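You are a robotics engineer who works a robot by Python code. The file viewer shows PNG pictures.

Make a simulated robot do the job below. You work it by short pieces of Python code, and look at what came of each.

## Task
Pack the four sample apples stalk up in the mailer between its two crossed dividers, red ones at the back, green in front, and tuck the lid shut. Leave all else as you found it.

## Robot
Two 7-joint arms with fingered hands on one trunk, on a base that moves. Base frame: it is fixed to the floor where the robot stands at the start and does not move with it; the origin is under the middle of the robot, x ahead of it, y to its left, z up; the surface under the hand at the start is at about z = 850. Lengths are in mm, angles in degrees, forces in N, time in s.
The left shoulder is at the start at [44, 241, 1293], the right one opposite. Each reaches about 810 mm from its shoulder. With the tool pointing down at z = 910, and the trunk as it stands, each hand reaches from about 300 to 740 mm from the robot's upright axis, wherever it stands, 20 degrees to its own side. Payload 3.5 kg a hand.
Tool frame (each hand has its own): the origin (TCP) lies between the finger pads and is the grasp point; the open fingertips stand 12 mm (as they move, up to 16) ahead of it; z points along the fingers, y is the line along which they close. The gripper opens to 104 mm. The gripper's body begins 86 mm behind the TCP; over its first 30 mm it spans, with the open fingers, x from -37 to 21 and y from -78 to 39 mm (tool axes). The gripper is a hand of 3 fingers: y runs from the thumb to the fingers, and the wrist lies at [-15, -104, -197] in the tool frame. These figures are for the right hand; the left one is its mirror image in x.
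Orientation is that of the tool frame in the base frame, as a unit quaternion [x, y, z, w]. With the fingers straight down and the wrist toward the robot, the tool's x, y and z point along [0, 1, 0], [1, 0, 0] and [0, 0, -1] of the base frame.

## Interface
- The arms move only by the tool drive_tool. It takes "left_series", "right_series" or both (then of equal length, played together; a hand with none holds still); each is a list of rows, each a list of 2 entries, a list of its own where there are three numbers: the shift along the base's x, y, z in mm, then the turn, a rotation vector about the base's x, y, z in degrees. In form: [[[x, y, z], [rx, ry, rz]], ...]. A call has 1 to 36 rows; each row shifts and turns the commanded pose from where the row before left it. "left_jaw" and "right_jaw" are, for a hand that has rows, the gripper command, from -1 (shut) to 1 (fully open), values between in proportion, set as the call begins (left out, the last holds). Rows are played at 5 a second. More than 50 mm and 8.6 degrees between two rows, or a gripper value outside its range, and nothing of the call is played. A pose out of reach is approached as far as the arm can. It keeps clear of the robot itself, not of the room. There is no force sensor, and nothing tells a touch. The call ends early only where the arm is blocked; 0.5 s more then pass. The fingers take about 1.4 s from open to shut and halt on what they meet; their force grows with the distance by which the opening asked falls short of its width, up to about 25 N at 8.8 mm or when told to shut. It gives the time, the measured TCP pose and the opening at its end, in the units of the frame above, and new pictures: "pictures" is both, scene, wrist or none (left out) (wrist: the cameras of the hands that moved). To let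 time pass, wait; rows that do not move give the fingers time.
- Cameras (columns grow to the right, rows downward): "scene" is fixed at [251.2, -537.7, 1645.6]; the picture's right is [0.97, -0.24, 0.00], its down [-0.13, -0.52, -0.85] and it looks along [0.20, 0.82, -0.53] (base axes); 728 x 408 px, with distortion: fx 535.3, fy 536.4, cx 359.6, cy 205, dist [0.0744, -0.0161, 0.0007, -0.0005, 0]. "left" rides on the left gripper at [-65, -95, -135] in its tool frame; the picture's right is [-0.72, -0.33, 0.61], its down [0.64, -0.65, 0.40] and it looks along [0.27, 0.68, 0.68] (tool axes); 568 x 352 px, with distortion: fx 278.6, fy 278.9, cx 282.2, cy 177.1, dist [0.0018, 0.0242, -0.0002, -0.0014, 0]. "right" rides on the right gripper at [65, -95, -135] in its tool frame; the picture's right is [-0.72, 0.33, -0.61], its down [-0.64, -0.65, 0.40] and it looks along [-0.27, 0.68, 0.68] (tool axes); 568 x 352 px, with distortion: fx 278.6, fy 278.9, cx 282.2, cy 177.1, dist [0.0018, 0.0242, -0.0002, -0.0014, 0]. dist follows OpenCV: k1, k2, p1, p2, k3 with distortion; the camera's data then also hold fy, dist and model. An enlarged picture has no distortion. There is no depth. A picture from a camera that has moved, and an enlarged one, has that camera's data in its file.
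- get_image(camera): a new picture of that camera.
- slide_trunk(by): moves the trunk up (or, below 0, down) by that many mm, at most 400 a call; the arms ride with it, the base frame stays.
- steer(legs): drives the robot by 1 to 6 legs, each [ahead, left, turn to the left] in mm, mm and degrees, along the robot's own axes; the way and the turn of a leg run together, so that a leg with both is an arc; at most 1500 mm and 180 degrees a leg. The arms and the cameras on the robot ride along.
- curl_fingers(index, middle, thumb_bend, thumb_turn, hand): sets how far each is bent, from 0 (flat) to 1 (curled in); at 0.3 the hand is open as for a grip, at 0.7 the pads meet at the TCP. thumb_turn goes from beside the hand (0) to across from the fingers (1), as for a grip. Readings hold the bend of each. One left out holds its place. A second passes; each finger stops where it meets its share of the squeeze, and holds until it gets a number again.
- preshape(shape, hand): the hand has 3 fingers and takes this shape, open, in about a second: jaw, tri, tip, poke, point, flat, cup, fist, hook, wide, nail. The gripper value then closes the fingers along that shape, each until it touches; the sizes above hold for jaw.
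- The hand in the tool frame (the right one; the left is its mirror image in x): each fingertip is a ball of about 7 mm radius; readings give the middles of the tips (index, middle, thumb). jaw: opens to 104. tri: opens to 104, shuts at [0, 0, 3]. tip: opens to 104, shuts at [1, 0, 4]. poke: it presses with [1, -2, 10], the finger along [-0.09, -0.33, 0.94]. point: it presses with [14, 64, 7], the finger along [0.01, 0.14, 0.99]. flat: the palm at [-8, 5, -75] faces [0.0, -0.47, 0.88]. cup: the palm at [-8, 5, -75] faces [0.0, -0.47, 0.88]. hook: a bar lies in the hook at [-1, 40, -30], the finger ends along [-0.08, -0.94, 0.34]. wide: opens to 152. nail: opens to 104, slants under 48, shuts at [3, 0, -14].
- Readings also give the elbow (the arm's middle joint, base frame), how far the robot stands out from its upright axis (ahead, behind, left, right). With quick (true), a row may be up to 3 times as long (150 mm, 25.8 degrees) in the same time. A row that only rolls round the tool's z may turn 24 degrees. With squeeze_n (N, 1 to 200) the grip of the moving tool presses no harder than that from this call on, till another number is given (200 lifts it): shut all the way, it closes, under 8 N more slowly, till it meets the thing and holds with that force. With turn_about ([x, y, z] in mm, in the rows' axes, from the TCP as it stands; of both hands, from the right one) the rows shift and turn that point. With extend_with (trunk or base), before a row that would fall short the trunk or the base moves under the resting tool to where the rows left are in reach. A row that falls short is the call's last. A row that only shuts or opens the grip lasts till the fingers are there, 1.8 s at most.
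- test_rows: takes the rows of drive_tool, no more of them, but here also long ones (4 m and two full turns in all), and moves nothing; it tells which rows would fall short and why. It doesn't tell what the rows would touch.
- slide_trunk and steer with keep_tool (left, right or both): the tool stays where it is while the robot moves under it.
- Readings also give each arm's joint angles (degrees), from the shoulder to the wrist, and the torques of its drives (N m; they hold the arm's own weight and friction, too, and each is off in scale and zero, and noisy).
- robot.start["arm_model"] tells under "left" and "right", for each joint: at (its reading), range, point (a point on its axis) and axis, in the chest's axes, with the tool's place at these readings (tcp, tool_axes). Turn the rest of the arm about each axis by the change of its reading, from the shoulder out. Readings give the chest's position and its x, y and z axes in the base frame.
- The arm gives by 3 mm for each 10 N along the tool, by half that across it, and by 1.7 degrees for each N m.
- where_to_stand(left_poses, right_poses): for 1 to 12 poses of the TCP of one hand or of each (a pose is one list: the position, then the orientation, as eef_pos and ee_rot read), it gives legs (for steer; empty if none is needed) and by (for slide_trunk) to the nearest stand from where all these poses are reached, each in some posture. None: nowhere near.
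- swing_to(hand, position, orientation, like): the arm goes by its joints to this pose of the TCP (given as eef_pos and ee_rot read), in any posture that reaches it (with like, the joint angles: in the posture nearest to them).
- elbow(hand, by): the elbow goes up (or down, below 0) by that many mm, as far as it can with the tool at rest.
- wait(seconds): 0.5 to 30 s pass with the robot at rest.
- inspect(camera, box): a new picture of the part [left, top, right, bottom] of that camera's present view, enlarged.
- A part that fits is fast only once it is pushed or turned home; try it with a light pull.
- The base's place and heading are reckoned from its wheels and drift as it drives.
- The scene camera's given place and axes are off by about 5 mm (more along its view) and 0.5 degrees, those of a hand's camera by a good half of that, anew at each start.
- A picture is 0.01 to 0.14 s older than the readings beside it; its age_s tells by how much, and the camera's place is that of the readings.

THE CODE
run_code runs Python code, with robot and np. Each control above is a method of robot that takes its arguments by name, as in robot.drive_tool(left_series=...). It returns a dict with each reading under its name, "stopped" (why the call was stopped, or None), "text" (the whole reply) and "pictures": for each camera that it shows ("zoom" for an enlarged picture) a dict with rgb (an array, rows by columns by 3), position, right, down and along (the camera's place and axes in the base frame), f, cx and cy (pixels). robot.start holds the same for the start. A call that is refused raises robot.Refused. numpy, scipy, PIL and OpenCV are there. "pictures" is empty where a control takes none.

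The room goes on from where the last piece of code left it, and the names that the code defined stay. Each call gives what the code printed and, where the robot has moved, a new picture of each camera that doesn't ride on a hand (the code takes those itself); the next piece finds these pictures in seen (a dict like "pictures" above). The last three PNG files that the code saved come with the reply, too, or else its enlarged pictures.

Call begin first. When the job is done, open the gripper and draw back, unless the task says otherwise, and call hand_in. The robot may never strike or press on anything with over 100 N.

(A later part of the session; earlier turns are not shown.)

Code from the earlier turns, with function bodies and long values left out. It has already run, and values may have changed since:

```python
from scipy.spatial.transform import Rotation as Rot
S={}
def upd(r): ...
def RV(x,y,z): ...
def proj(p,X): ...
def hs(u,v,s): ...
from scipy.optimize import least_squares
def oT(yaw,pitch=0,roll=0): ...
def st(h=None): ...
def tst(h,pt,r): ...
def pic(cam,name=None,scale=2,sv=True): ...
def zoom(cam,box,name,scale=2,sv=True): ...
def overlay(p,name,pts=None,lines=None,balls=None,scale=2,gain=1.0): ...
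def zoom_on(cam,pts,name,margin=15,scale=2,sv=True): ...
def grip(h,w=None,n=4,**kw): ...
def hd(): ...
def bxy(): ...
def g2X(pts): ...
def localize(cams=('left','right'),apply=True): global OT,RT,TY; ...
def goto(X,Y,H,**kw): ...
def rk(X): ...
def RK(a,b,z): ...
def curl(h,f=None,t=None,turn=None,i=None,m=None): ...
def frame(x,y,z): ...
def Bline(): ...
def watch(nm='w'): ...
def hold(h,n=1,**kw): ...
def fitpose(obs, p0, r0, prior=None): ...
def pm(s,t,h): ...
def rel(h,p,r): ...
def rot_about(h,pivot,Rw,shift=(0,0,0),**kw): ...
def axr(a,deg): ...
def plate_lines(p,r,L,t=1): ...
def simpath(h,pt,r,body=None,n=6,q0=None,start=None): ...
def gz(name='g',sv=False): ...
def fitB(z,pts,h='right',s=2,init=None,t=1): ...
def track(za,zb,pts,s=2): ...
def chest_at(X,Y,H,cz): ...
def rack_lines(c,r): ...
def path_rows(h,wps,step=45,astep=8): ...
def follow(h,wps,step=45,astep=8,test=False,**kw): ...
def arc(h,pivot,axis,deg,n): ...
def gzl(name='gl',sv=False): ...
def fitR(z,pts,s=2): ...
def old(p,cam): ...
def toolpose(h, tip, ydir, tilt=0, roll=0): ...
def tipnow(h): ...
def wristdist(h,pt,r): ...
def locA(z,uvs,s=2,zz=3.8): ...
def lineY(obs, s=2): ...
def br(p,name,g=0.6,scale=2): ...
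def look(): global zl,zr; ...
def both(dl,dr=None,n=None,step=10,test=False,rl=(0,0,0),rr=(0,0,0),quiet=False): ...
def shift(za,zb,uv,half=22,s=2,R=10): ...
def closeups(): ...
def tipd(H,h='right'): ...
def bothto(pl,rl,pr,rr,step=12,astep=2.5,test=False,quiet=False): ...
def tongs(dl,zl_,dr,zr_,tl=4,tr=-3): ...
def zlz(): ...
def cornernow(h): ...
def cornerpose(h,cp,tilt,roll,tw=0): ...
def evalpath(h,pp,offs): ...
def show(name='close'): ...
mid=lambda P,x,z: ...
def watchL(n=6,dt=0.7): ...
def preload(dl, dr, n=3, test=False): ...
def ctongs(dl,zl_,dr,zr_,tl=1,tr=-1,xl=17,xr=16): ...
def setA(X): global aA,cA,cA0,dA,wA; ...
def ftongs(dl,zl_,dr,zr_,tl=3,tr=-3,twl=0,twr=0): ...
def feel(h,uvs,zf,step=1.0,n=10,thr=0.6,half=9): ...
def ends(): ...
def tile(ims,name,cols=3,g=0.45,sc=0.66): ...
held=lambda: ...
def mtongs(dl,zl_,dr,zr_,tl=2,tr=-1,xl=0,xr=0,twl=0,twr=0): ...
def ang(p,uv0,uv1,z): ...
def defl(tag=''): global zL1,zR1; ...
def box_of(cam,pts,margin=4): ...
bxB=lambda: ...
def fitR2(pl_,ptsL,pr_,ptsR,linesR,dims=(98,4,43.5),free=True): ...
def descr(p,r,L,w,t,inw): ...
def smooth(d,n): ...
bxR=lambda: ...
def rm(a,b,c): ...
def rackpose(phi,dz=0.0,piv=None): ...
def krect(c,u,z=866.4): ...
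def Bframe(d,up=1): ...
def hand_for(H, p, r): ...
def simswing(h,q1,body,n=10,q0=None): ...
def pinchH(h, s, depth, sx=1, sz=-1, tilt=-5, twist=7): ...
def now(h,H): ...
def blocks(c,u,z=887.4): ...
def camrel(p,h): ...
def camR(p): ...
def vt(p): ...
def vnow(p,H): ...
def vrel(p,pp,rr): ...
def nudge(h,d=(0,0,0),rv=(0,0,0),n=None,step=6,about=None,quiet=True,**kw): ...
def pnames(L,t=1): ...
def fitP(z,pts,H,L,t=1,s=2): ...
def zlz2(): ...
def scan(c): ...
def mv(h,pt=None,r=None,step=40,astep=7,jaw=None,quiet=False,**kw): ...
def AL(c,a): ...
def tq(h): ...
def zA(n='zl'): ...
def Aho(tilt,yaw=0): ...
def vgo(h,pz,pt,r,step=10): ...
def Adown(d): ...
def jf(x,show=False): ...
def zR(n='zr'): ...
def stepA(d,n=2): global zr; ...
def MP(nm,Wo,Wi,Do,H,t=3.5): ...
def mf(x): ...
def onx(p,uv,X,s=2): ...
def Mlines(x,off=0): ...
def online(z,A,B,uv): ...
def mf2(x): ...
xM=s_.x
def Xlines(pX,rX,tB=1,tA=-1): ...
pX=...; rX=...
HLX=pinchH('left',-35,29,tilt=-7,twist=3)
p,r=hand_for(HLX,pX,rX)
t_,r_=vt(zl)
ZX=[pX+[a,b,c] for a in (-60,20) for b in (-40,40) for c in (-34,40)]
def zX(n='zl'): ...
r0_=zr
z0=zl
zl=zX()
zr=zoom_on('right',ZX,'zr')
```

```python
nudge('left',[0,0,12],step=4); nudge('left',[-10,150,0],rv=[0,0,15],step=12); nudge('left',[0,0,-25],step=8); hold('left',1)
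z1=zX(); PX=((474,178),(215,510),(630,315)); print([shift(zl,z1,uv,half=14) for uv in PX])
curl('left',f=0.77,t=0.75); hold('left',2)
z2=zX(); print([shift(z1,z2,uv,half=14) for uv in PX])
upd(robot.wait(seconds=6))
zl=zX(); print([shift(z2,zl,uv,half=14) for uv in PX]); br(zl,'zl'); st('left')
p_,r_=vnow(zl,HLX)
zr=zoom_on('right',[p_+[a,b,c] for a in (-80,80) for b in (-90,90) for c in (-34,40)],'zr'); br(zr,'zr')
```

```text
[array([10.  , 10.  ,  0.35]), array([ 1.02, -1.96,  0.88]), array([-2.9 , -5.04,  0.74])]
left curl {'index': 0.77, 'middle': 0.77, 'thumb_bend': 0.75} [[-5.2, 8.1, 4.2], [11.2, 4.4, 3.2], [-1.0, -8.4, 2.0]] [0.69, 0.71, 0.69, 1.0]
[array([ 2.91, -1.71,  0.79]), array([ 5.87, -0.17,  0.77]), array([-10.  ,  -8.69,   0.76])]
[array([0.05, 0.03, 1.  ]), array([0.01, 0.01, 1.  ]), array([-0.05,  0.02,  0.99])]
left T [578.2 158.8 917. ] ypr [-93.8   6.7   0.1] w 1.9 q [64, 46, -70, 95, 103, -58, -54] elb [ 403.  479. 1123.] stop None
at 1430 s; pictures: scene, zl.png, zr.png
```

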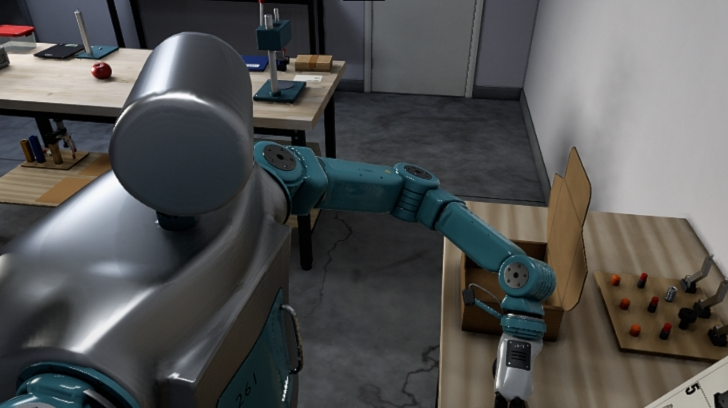

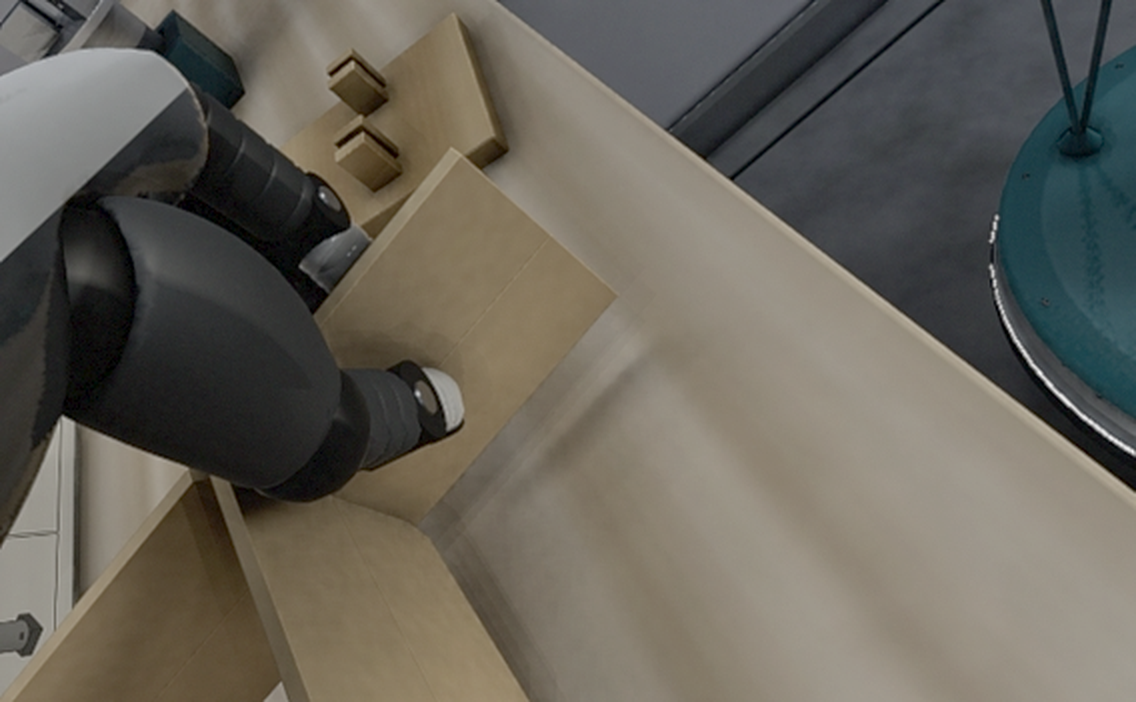

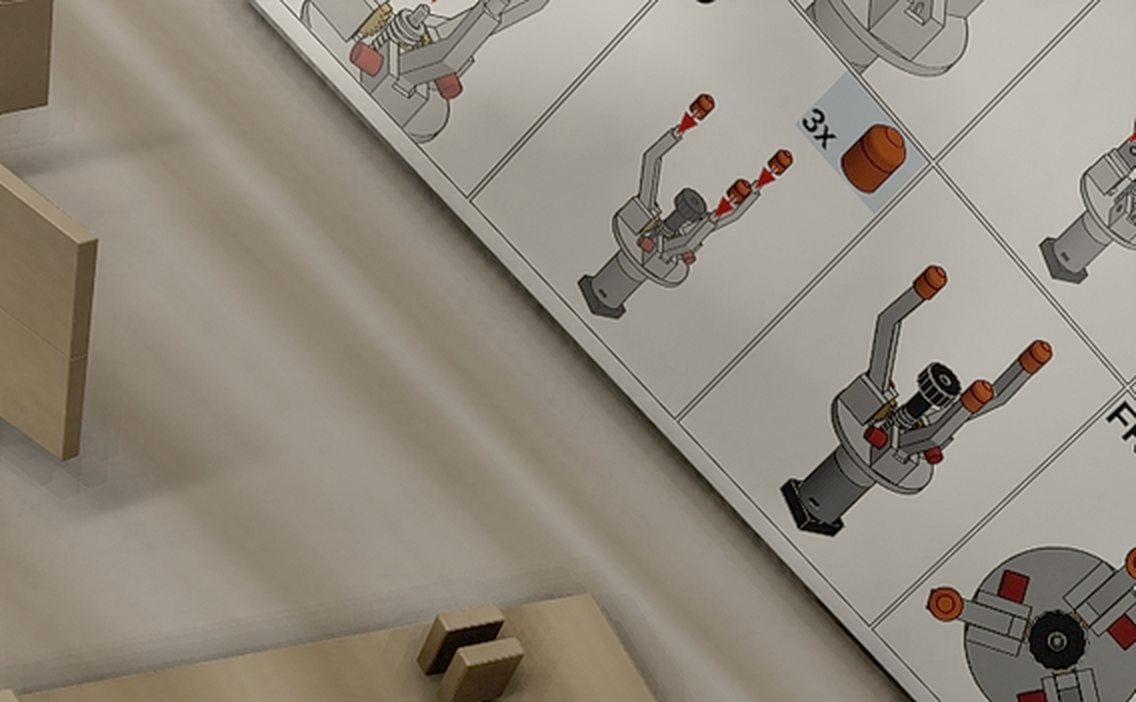

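```python
z0=zl
nudge('left',[-25,30,85],rv=[0,0,-5],step=10)
mv('right',[540,-60,1060],oT(40,15)); hold('left',2)
zl=zoom('left',[130,120,480,352],'zl',sv=False); br(zl,'zl')
p_,r_=vnow(zl,HLX)
zr=zoom_on('right',[p_+[a,b,c] for a in (-80,80) for b in (-90,90) for c in (-34,40)],'zr'); br(zr,'zr'); st()
```

```text
right T [ 541.6  -59.6 1060. ] ypr [40.1 15.3 -0.5] w 29.9 q [81, 54, -76, 133, 53, -54, 41] elb [ 325. -424. 1192.] stop None
left T [ 552.8  190.1 1001.2] ypr [-98.4   6.8   0. ] w 1.9 q [70, 54, -65, 104, 109, -68, -52] elb [ 391.  508. 1157.] stop None
right T [ 541.9  -59.9 1060.1] ypr [40.  15.2 -0.4] w 29.9 q [81, 54, -76, 133, 53, -54, 41] elb [ 325. -424. 1192.] stop None
at 1434 s; pictures: scene, zl.png, zr.png
```

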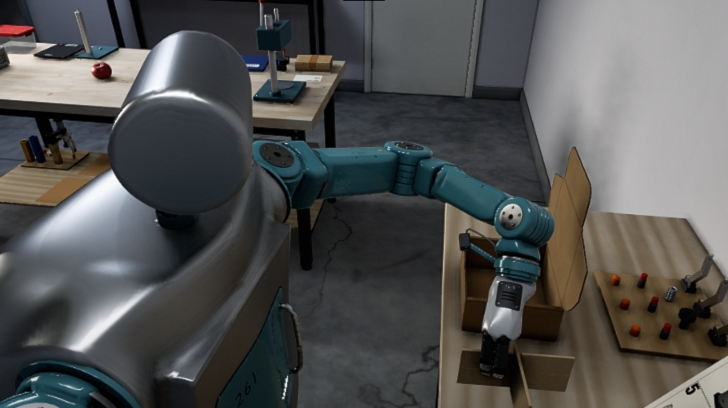

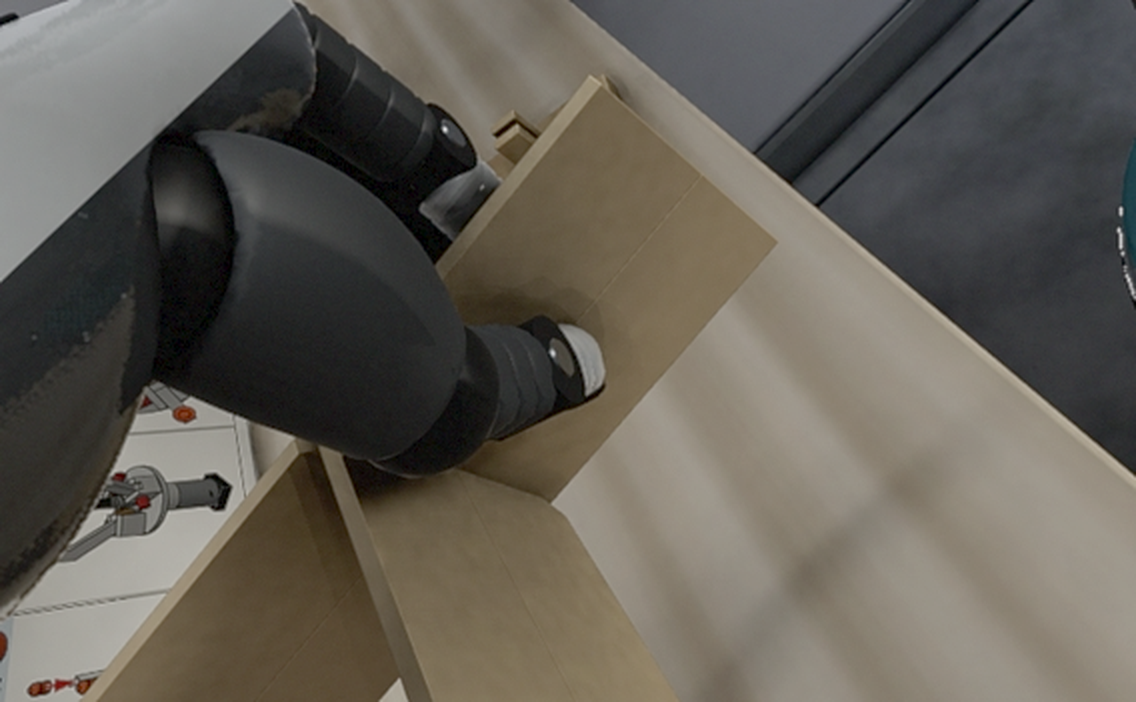

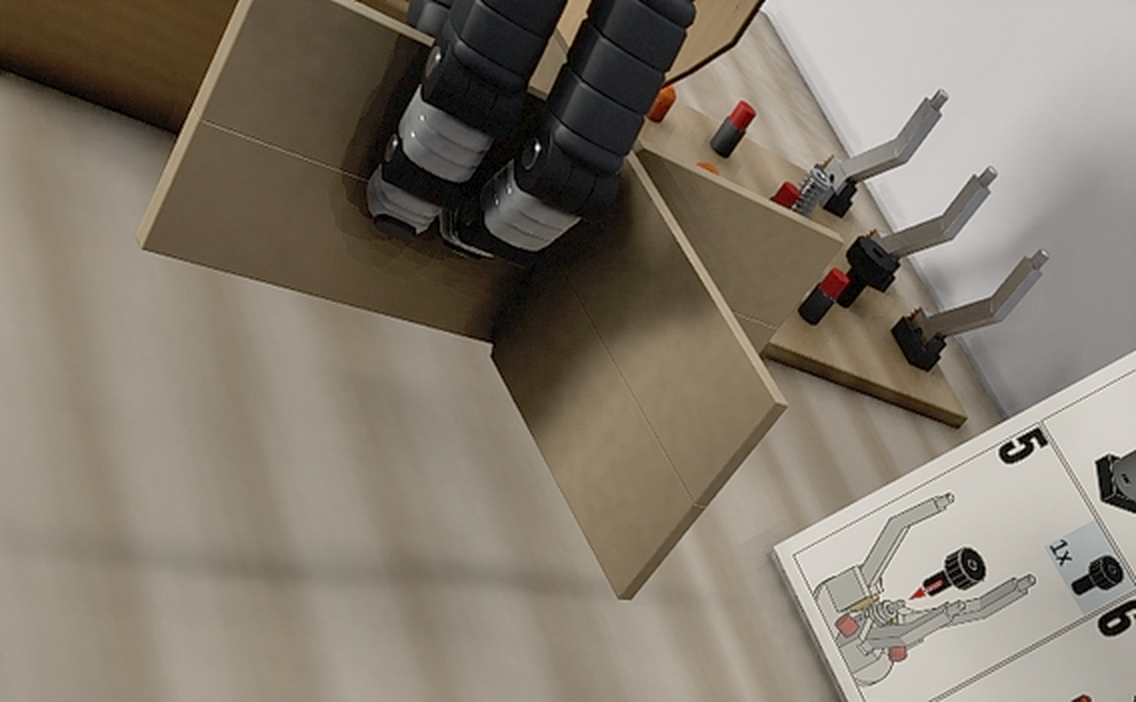

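```python
def Xpt(k,m_,phi): return RV(0,0,phi).apply(m_) if k=='A' else np.array(m_,float)
def fitX(obs,p0,r0,phi0=0,ref='left',w=0.25):
    def f(x):
        R_=Rot.from_rotvec(x[3:6],degrees=True)*r0
        return np.concatenate([proj(z,p0+x[:3]+R_.apply(Xpt(k,m_,x[6]))+(0 if z['cam']==ref else x[7:10]))[0]-hs(*uv,2) for z,k,m_,uv in obs]+[w*x[7:10]])
    s=least_squares(f,np.r_[np.zeros(6),phi0,np.zeros(3)]); x=s.x; R_=Rot.from_rotvec(x[3:6],degrees=True)*r0
    print('rms',round(np.std(s.fun),2),'max',round(np.abs(s.fun).max(),1),'p',p0+x[:3],'ypr',R_.as_euler('ZYX',degrees=True),'skew',x[6].round(1),'off',x[7:10]); return p0+x[:3],R_,x[6],x[7:10]
obs=[(zl,'B',(-81,1.9,34),(603,85)),(zl,'B',(-81,-1.9,34),(590,75)),(zl,'B',(-81,1.9,0),(702,175)),(zl,'B',(-81,1.9,-34),(778,243)),(zl,'B',(6.5,1.9,34),(301,450)),(zl,'A',(-1.9,6.5,-34),(566,516)),
(zr,'B',(-81,-1.9,-34),(143,249)),(zr,'B',(-81,1.9,-34),(136,238)),(zr,'B',(-81,-1.9,0),(205,121)),(zr,'B',(81,-1.9,34),(843,241)),(zr,'B',(81,-1.9,0),(777,328)),(zr,'B',(6.5,-1.9,34),(641,149)),
(zr,'A',(-1.9,-91,34),(777,404)),(zr,'A',(1.9,-91,34),(789,406)),(zr,'A',(-1.9,-91,0),(694,505)),(zr,'A',(-1.9,-91,-34),(619,598)),(zr,'A',(-1.9,-6.5,-34),(491,354))]
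pX,rX,phi,offR=fitX(obs,p_,r_)
HLX=vrel(zl,pX,rX); print(HLX[0],HLX[1].as_matrix())
def Xlines(pX,rX,phi=0,tB=1,tA=-1): return plate_lines(pX,rX,162,tB)+plate_lines(pX,rX*Adown(90+phi),182,-tA)
overlay(zl,'zl',lines=Xlines(pX,rX,phi,1,1),gain=1.3); overlay(zr,'zr',lines=Xlines(pX+offR,rX,phi,-1,1),gain=1.3)
```

```text
rms 0.83 max 2.2 p [585.07 191.11 995.72] ypr [ 5.37  1.25 -1.26] skew -0.6 off [ 4.3  -1.22  1.51]
[30.96 -7.62  4.72] [[ 0.97 -0.24  0.02]
 [-0.24 -0.97  0.09]
 [-0.01 -0.09 -1.  ]]
at 1434 s; pictures: zl.png, zr.png
```

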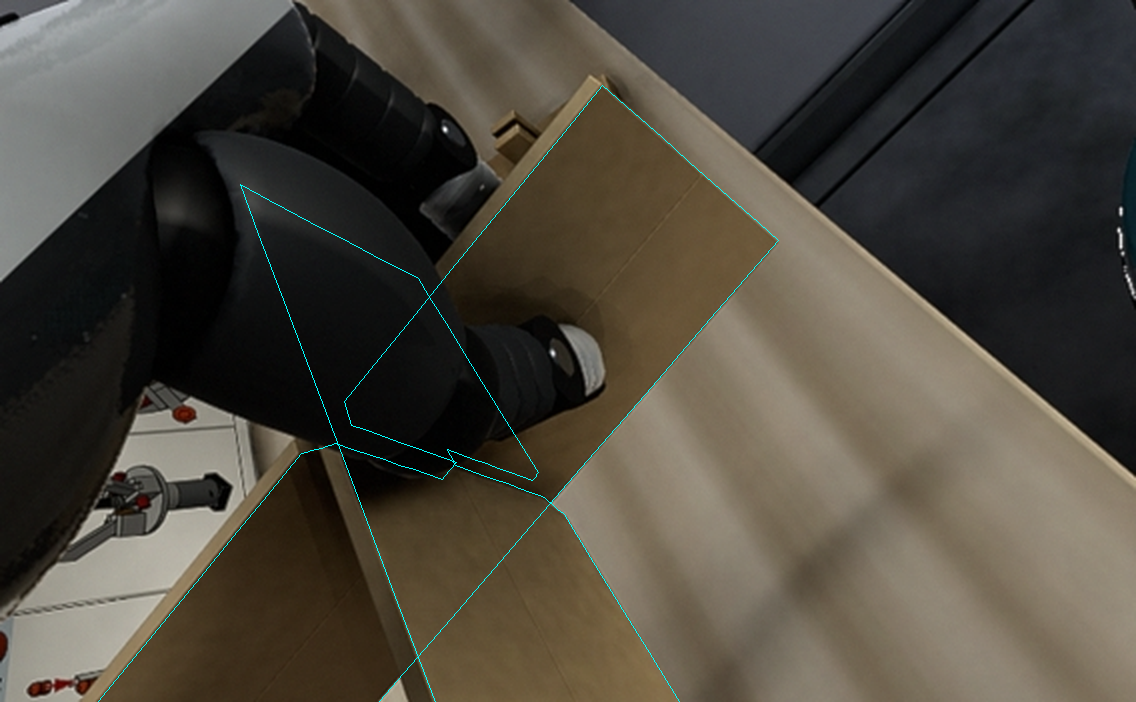

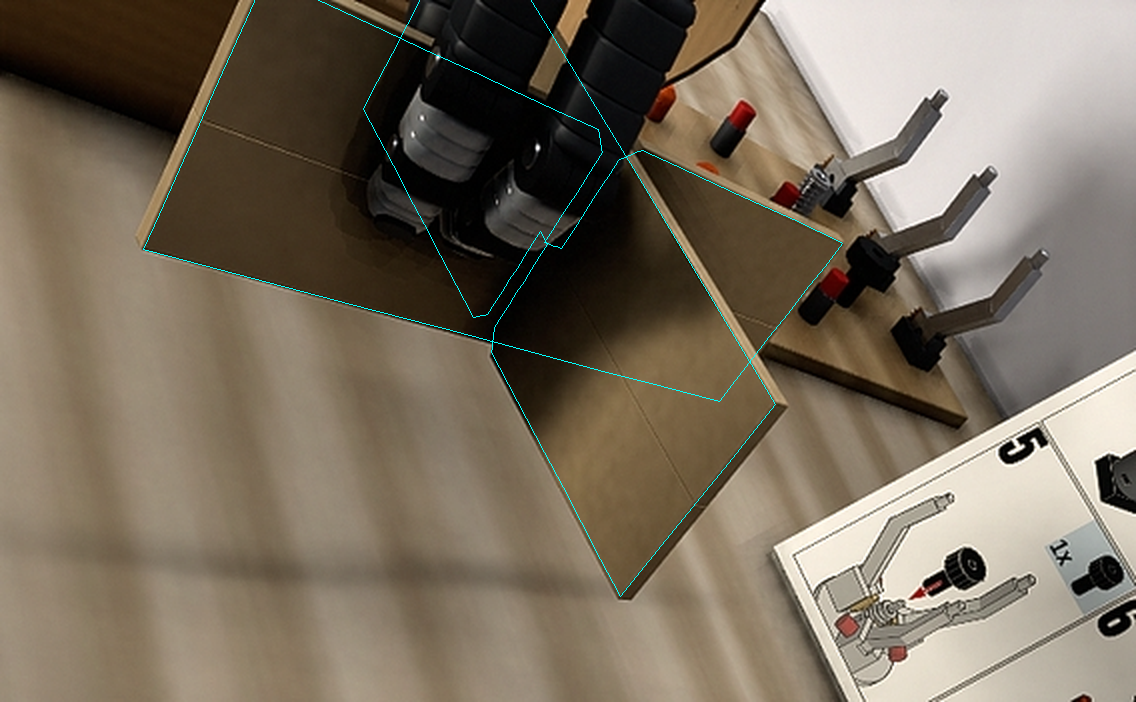

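```python
p,r=hand_for(HLX,[583,191,1001],RV(0,0,0)); vgo('left',zl,p,r); hold('left',1)
goto(bxy()[0],bxy()[1]+317,hd()); st(); hold('left',1)
zl=zoom('left',[130,0,568,352],'zl',sv=False); p_,r_=vnow(zl,HLX); print(p_,r_.as_euler('ZYX',degrees=True))
overlay(zl,'zl',lines=Xlines(p_,r_,phi,1,1)+Mlines(xM),gain=1.3)
zr=pic('right','zr',sv=False); overlay(zr,'zr',lines=Xlines(p_+offR,r_,phi,-1,1)+Mlines(xM,offR),gain=1.3)
```

```text
base T [113.68 376.79] -5.209952920414878 out [514.0, 240.0, 539.0, 532.0] chest z 1237.1
left T [ 553.8  504.5 1005.9] ypr [-104.7    5.5    0.8] w 1.9 q [71, 52, -64, 103, 110, -73, -56] elb [ 405.  814. 1160.] stop None
right T [ 542.8  254.6 1060. ] ypr [39.6 15.1 -0.5] w 29.9 q [81, 54, -76, 133, 53, -55, 41] elb [ 325. -109. 1194.] stop None
[ 586.79  503.2  1001.  ] [-0.82  0.23  0.09]
at 1438 s; pictures: scene, zl.png, zr.png
```

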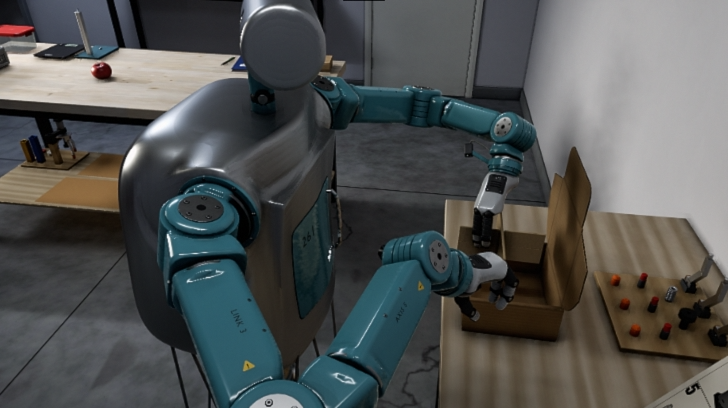

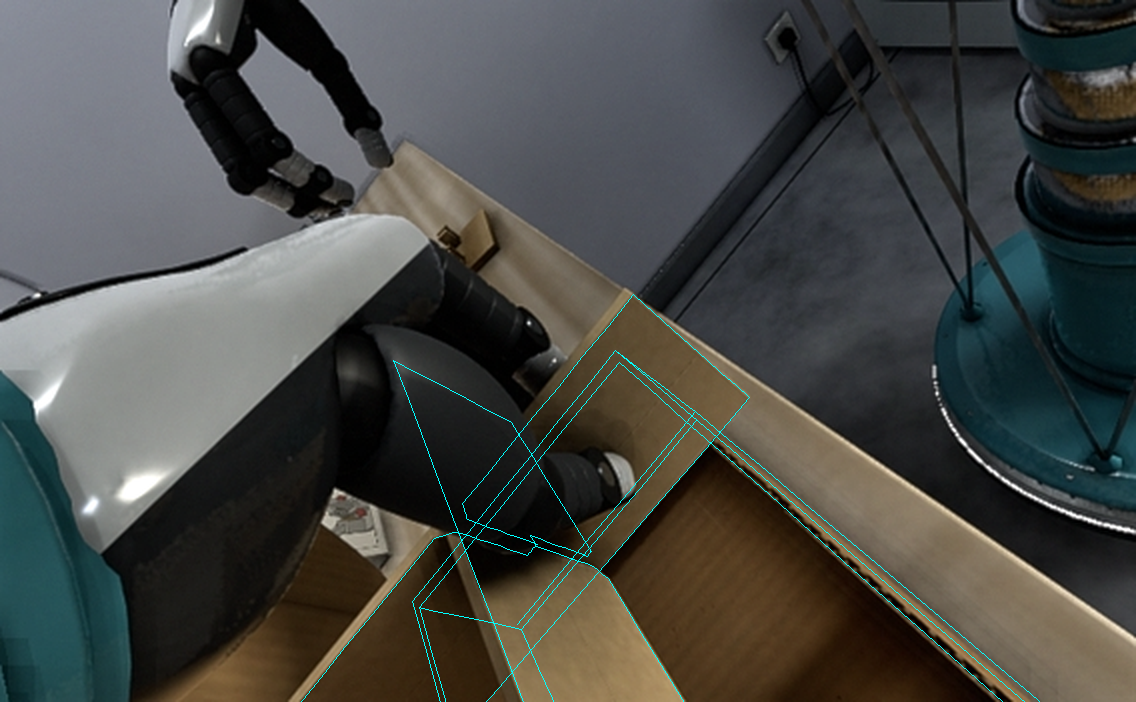

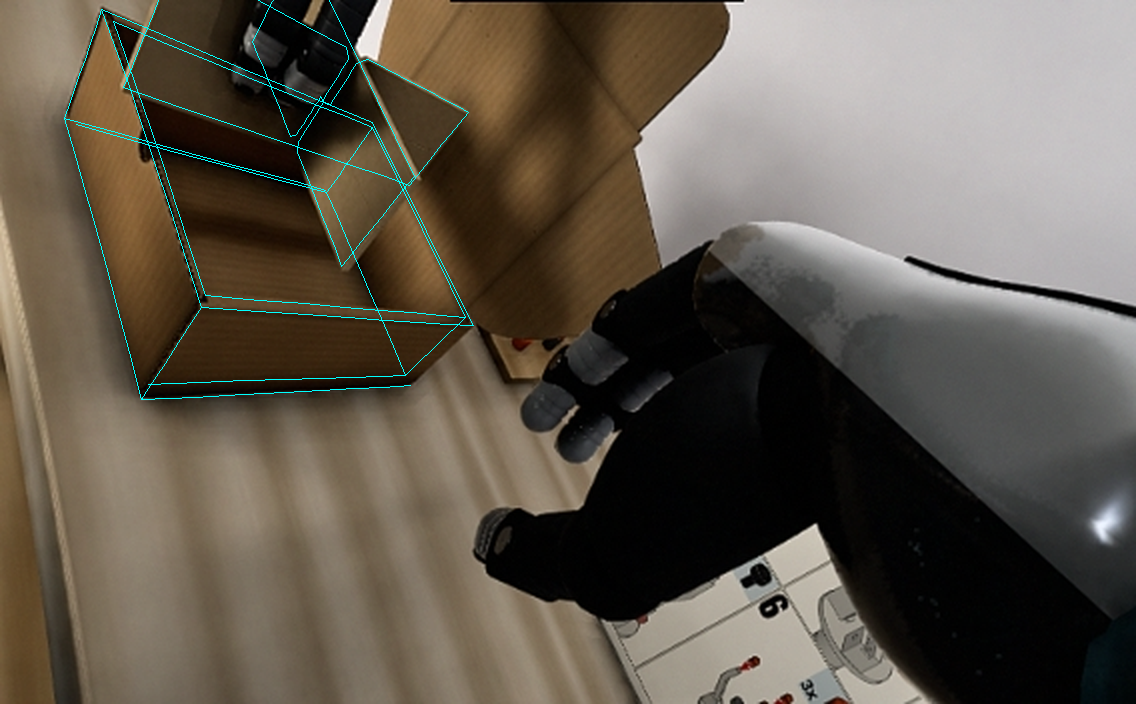

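```python
p,r=hand_for(HLX,[611,508,981],RV(0,0,0)); tst('left',p,r); vgo('left',zl,p,r,step=6); 
mv('right',[520,300,1070],oT(45,10)); hold('left',2)
zl=zoom('left',[230,120,568,352],'zl',sv=False); p_,r_=vnow(zl,HLX); print(p_,r_.as_euler('ZYX',degrees=True)); br(zl,'zl')
zr=zoom_on('right',[[x,y,z] for x in (520,705) for y in (400,615) for z in (855,1000)],'zr'); br(zr,'zr')
```

```text
every row is in reach
left fingertips at the last pose, as now bent (base frame): [[724.0, 208.0, 983.0], [739.0, 200.0, 984.0], [738.0, 217.0, 983.0]]
right T [ 518.9  299.3 1069.7] ypr [45.2 10.  -0.1] w 29.9 q [86, 44, -76, 132, 59, -62, 42] elb [ 364.  -78. 1200.] stop None
[611.84 507.03 980.28] [ 0.21 -0.25  0.14]
at 1441 s; pictures: scene, zl.png, zr.png
```

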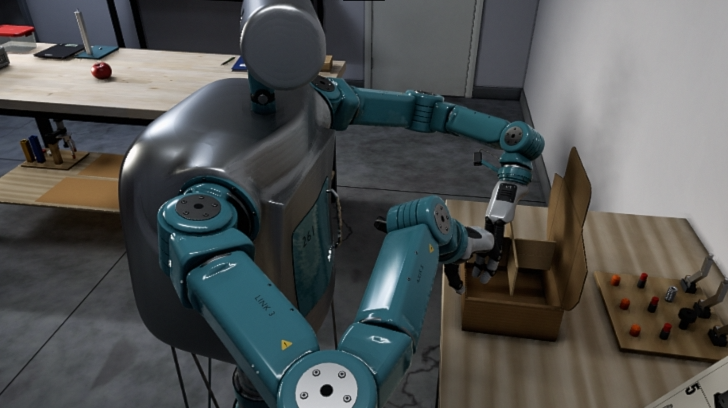

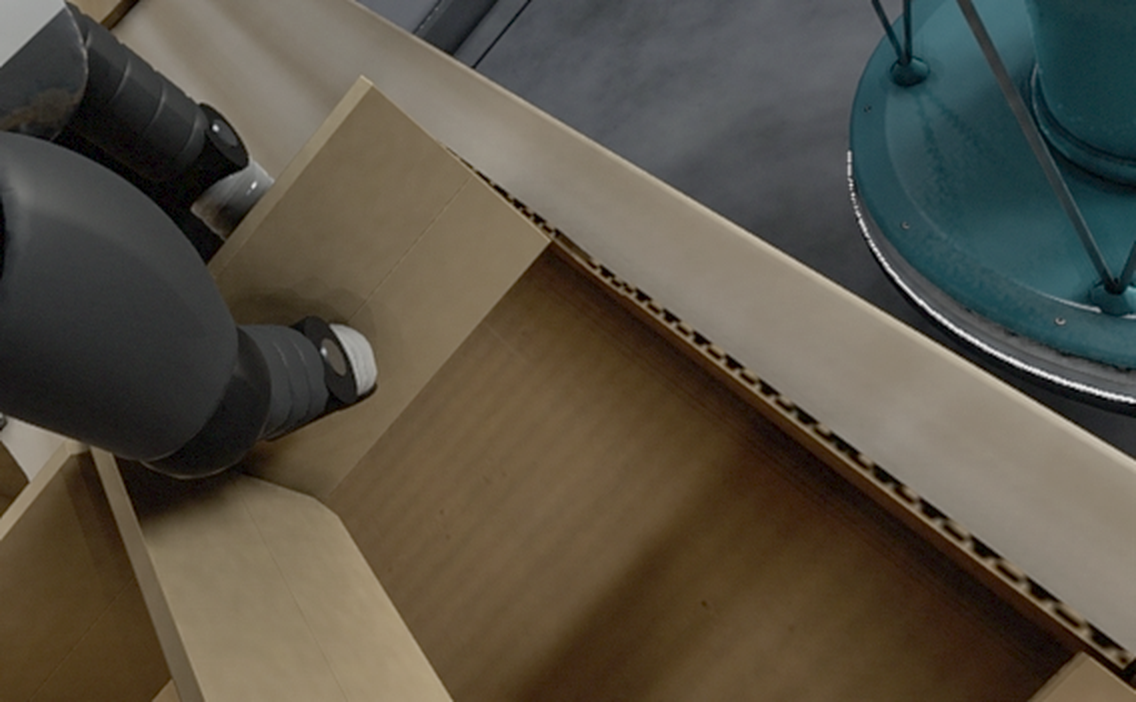

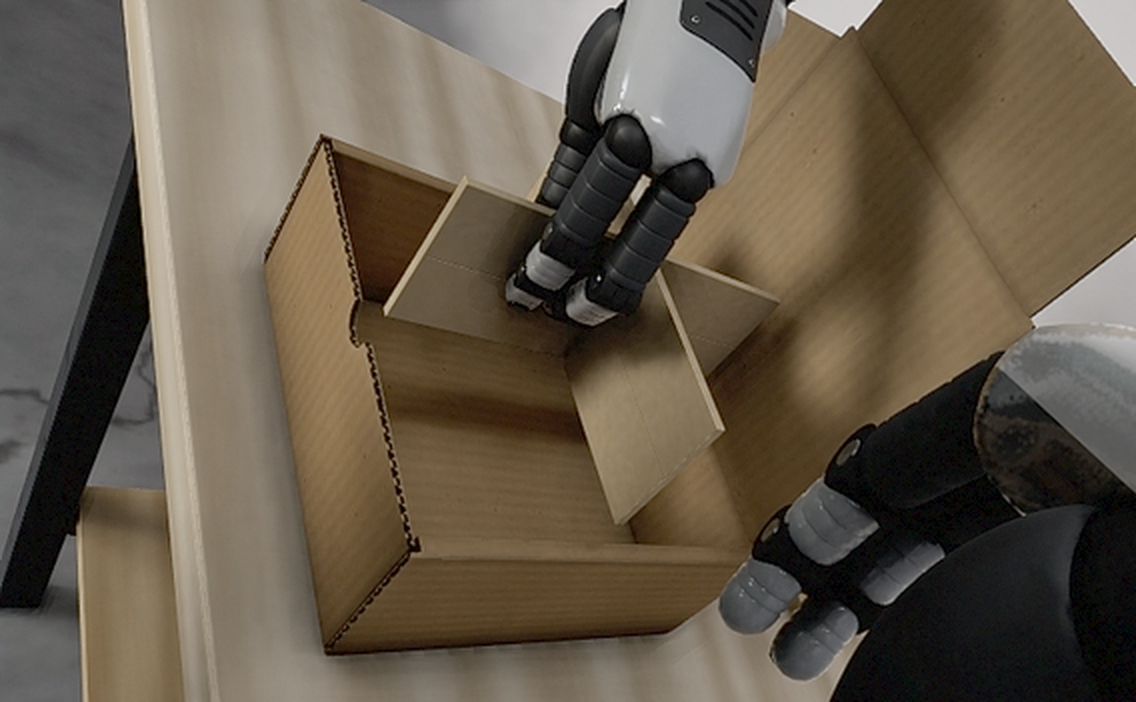

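```python
def fitM(z,pts,s=2,p0=None):
    p,r=fitpose([(z,np.array(MP(k,*xM[4:8])),uv,s) for k,uv in pts.items()],xM[:3] if p0 is None else p0,RV(0,0,xM[3]),prior=[0,0,0.5,3,3,0]); print('mailer',p,r.as_euler('ZYX',degrees=True)); return p,r
pM,rM=fitM(zr,dict(flot=(321,135),flob=(264,262),frot=(412,554),frob=(326,654),brob=(668,633),frit=(413,538),flit=(329,149)))
obs=[(zr,'B',(-81,-1.9,-34),(387,316)),(zr,'B',(-81,-1.9,34),(468,184)),(zr,'B',(-81,1.9,34),(464,176)),(zr,'B',(81,-1.9,34),(780,302)),(zr,'A',(-1.9,-91,34),(717,430)),(zr,'A',(1.9,-91,34),(725,429)),(zr,'A',(-1.9,-91,-34),(615,523)),(zr,'A',(-1.9,-6.5,-34),(565,362)),(zr,'B',(-81,-1.9,0),(426,256))]
pXr,rXr,phi,_=fitX(obs,p_,r_,ref='right')
print('cross in mailer',rM.inv().apply(pXr-pM),(rM.inv()*rXr).as_euler('ZYX',degrees=True))
xM2=xM.copy(); xM2[:3]=pM-(pXr-p_); xM2[3]=rM.as_euler('ZYX',degrees=True)[0]
overlay(zl,'zl',lines=Xlines(p_,r_,phi,1,1)+Mlines(xM2),gain=1.3)
xM3=xM.copy(); xM3[:3]=pM; xM3[3]=xM2[3]
overlay(zr,'zr',lines=Xlines(pXr,rXr,phi,-1,1)+Mlines(xM3),gain=1.3)
```

```text
fit rms 0.71 max 1.5
mailer [618.8  510.69 854.53] [-0.2  -0.31  0.06]
rms 0.42 max 0.8 p [614.37 506.31 982.97] ypr [ 0.68  0.25 -0.31] skew -1.8 off [0. 0. 0.]
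cross in mailer [ -3.73  -4.26 128.46] [ 0.89  0.56 -0.37]
at 1441 s; pictures: zl.png, zr.png
```

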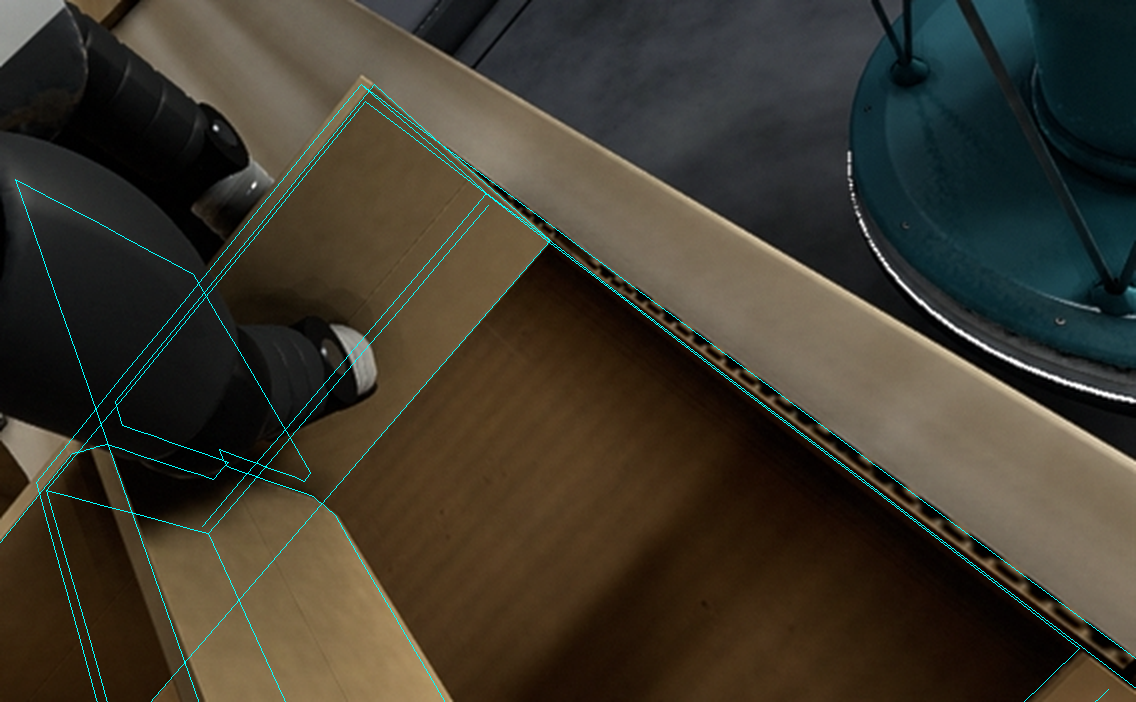

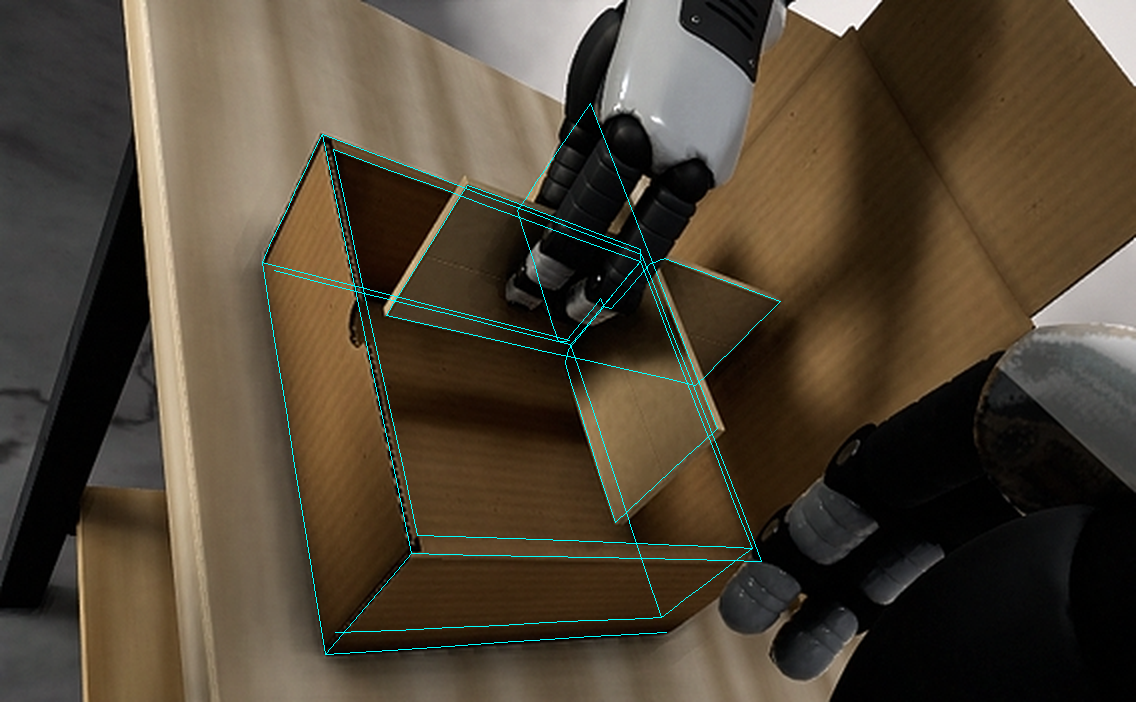

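```python
def zXl(n='zl'): return zoom('left',[230,120,568,352],n,sv=False)
ZM=[[x,y,z] for x in (520,705) for y in (400,615) for z in (855,1000)]
z0=zl; r0_=zr; PX=((368,85),(545,240),(335,510))
nudge('left',[4.4,4.2,0],rv=[0,0,-0.7],n=2,about=p_); nudge('left',[0,0,-18],step=3); hold('left',1)
zl=zXl(); print([shift(z0,zl,uv,half=14) for uv in PX],vnow(zl,HLX)[0])
nudge('left',[0,0,-17],step=4); hold('left',1)
zl=zXl(); print([shift(z0,zl,uv,half=14) for uv in PX],vnow(zl,HLX)[0]); br(zl,'zl')
zr=zoom_on('right',ZM,'zr'); br(zr,'zr'); print('mailer',shift(r0_,zr,(326,650)),shift(r0_,zr,(322,140)))
```

```text
[array([ 4.82, -5.69,  0.48]), array([0.03, 0.07, 0.73]), array([ 0.02, -0.05,  1.  ])] [615.86 512.49 962.11]
[array([ 6.65, -8.09,  0.49]), array([-10.  ,  -9.  ,   0.62]), array([-10.  ,  -3.6 ,   0.85])] [615.28 511.23 945.4 ]
mailer [-0.06 -0.04  1.  ] [-0.05 -0.06  1.  ]
at 1445 s; pictures: scene, zl.png, zr.png
```

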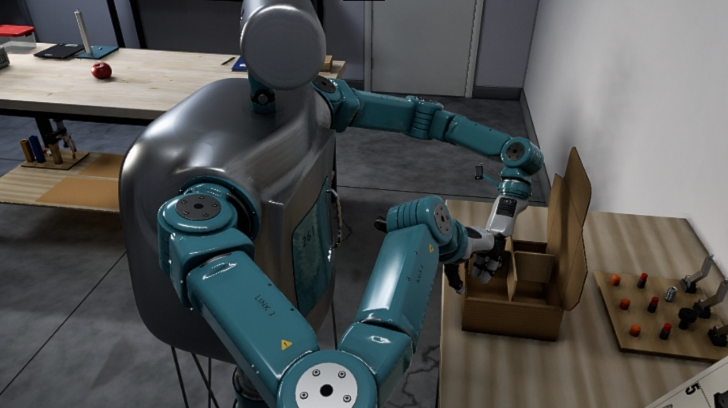

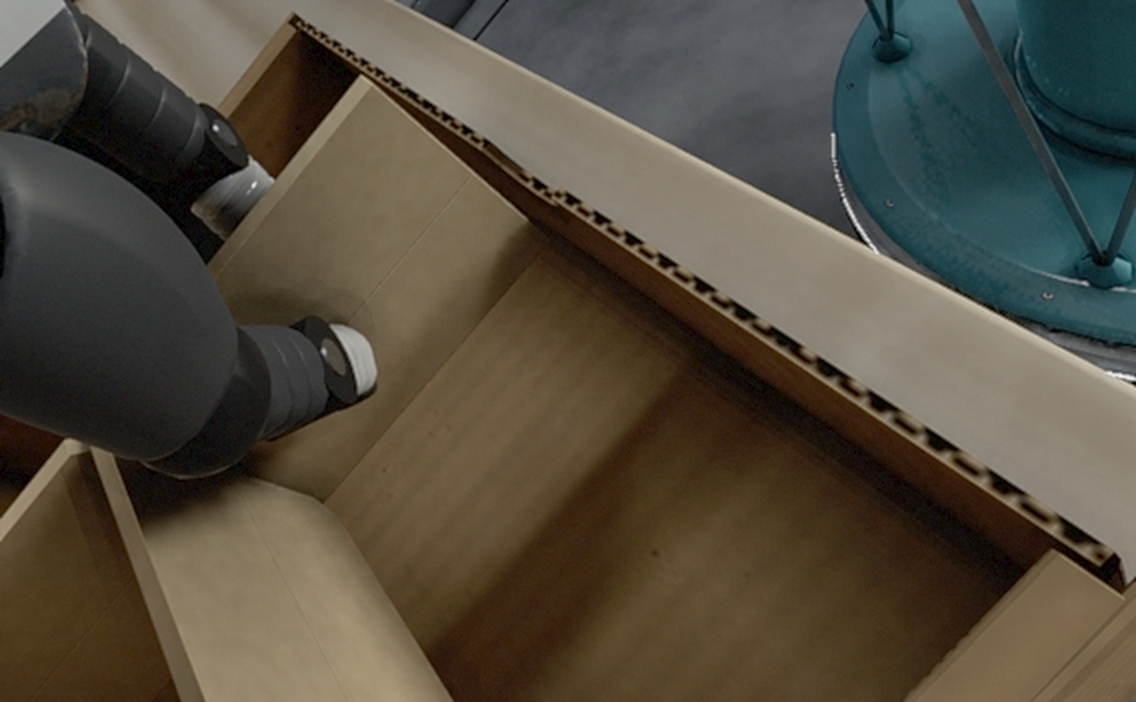

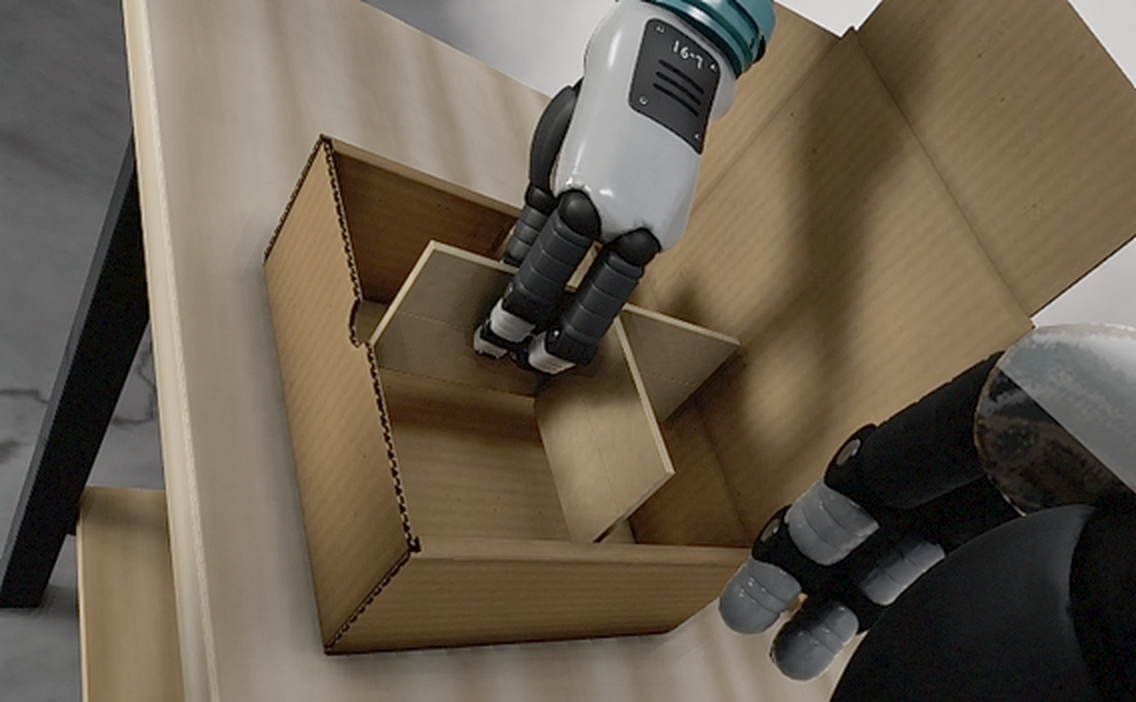

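```python
nudge('left',[0,0,-53],step=5); nudge('left',[3,0,0],n=2); hold('left',2)
zl=zXl(); print(vnow(zl,HLX)[0],vnow(zl,HLX)[1].as_euler('ZYX',degrees=True),tq('left')); overlay(zl,'zl',lines=Xlines(*vnow(zl,HLX),phi,1,1),gain=1.5)
zr=zoom_on('right',ZM,'zr'); br(zr,'zr'); print('mailer',shift(r0_,zr,(326,650)),shift(r0_,zr,(322,140)))
zs=zoom('scene',[450,200,600,350],'zs',sv=False); br(zs,'zs')
```

```text
[617.67 512.02 893.6 ] [-0.59 -0.14  0.02] [12.95  4.25  4.28  1.96  0.51  0.09  0.1 ]
mailer [-0.06 -0.08  1.  ] [-0.07 -0.11  0.99]
at 1449 s; pictures: scene, zl.png, zr.png, zs.png
```

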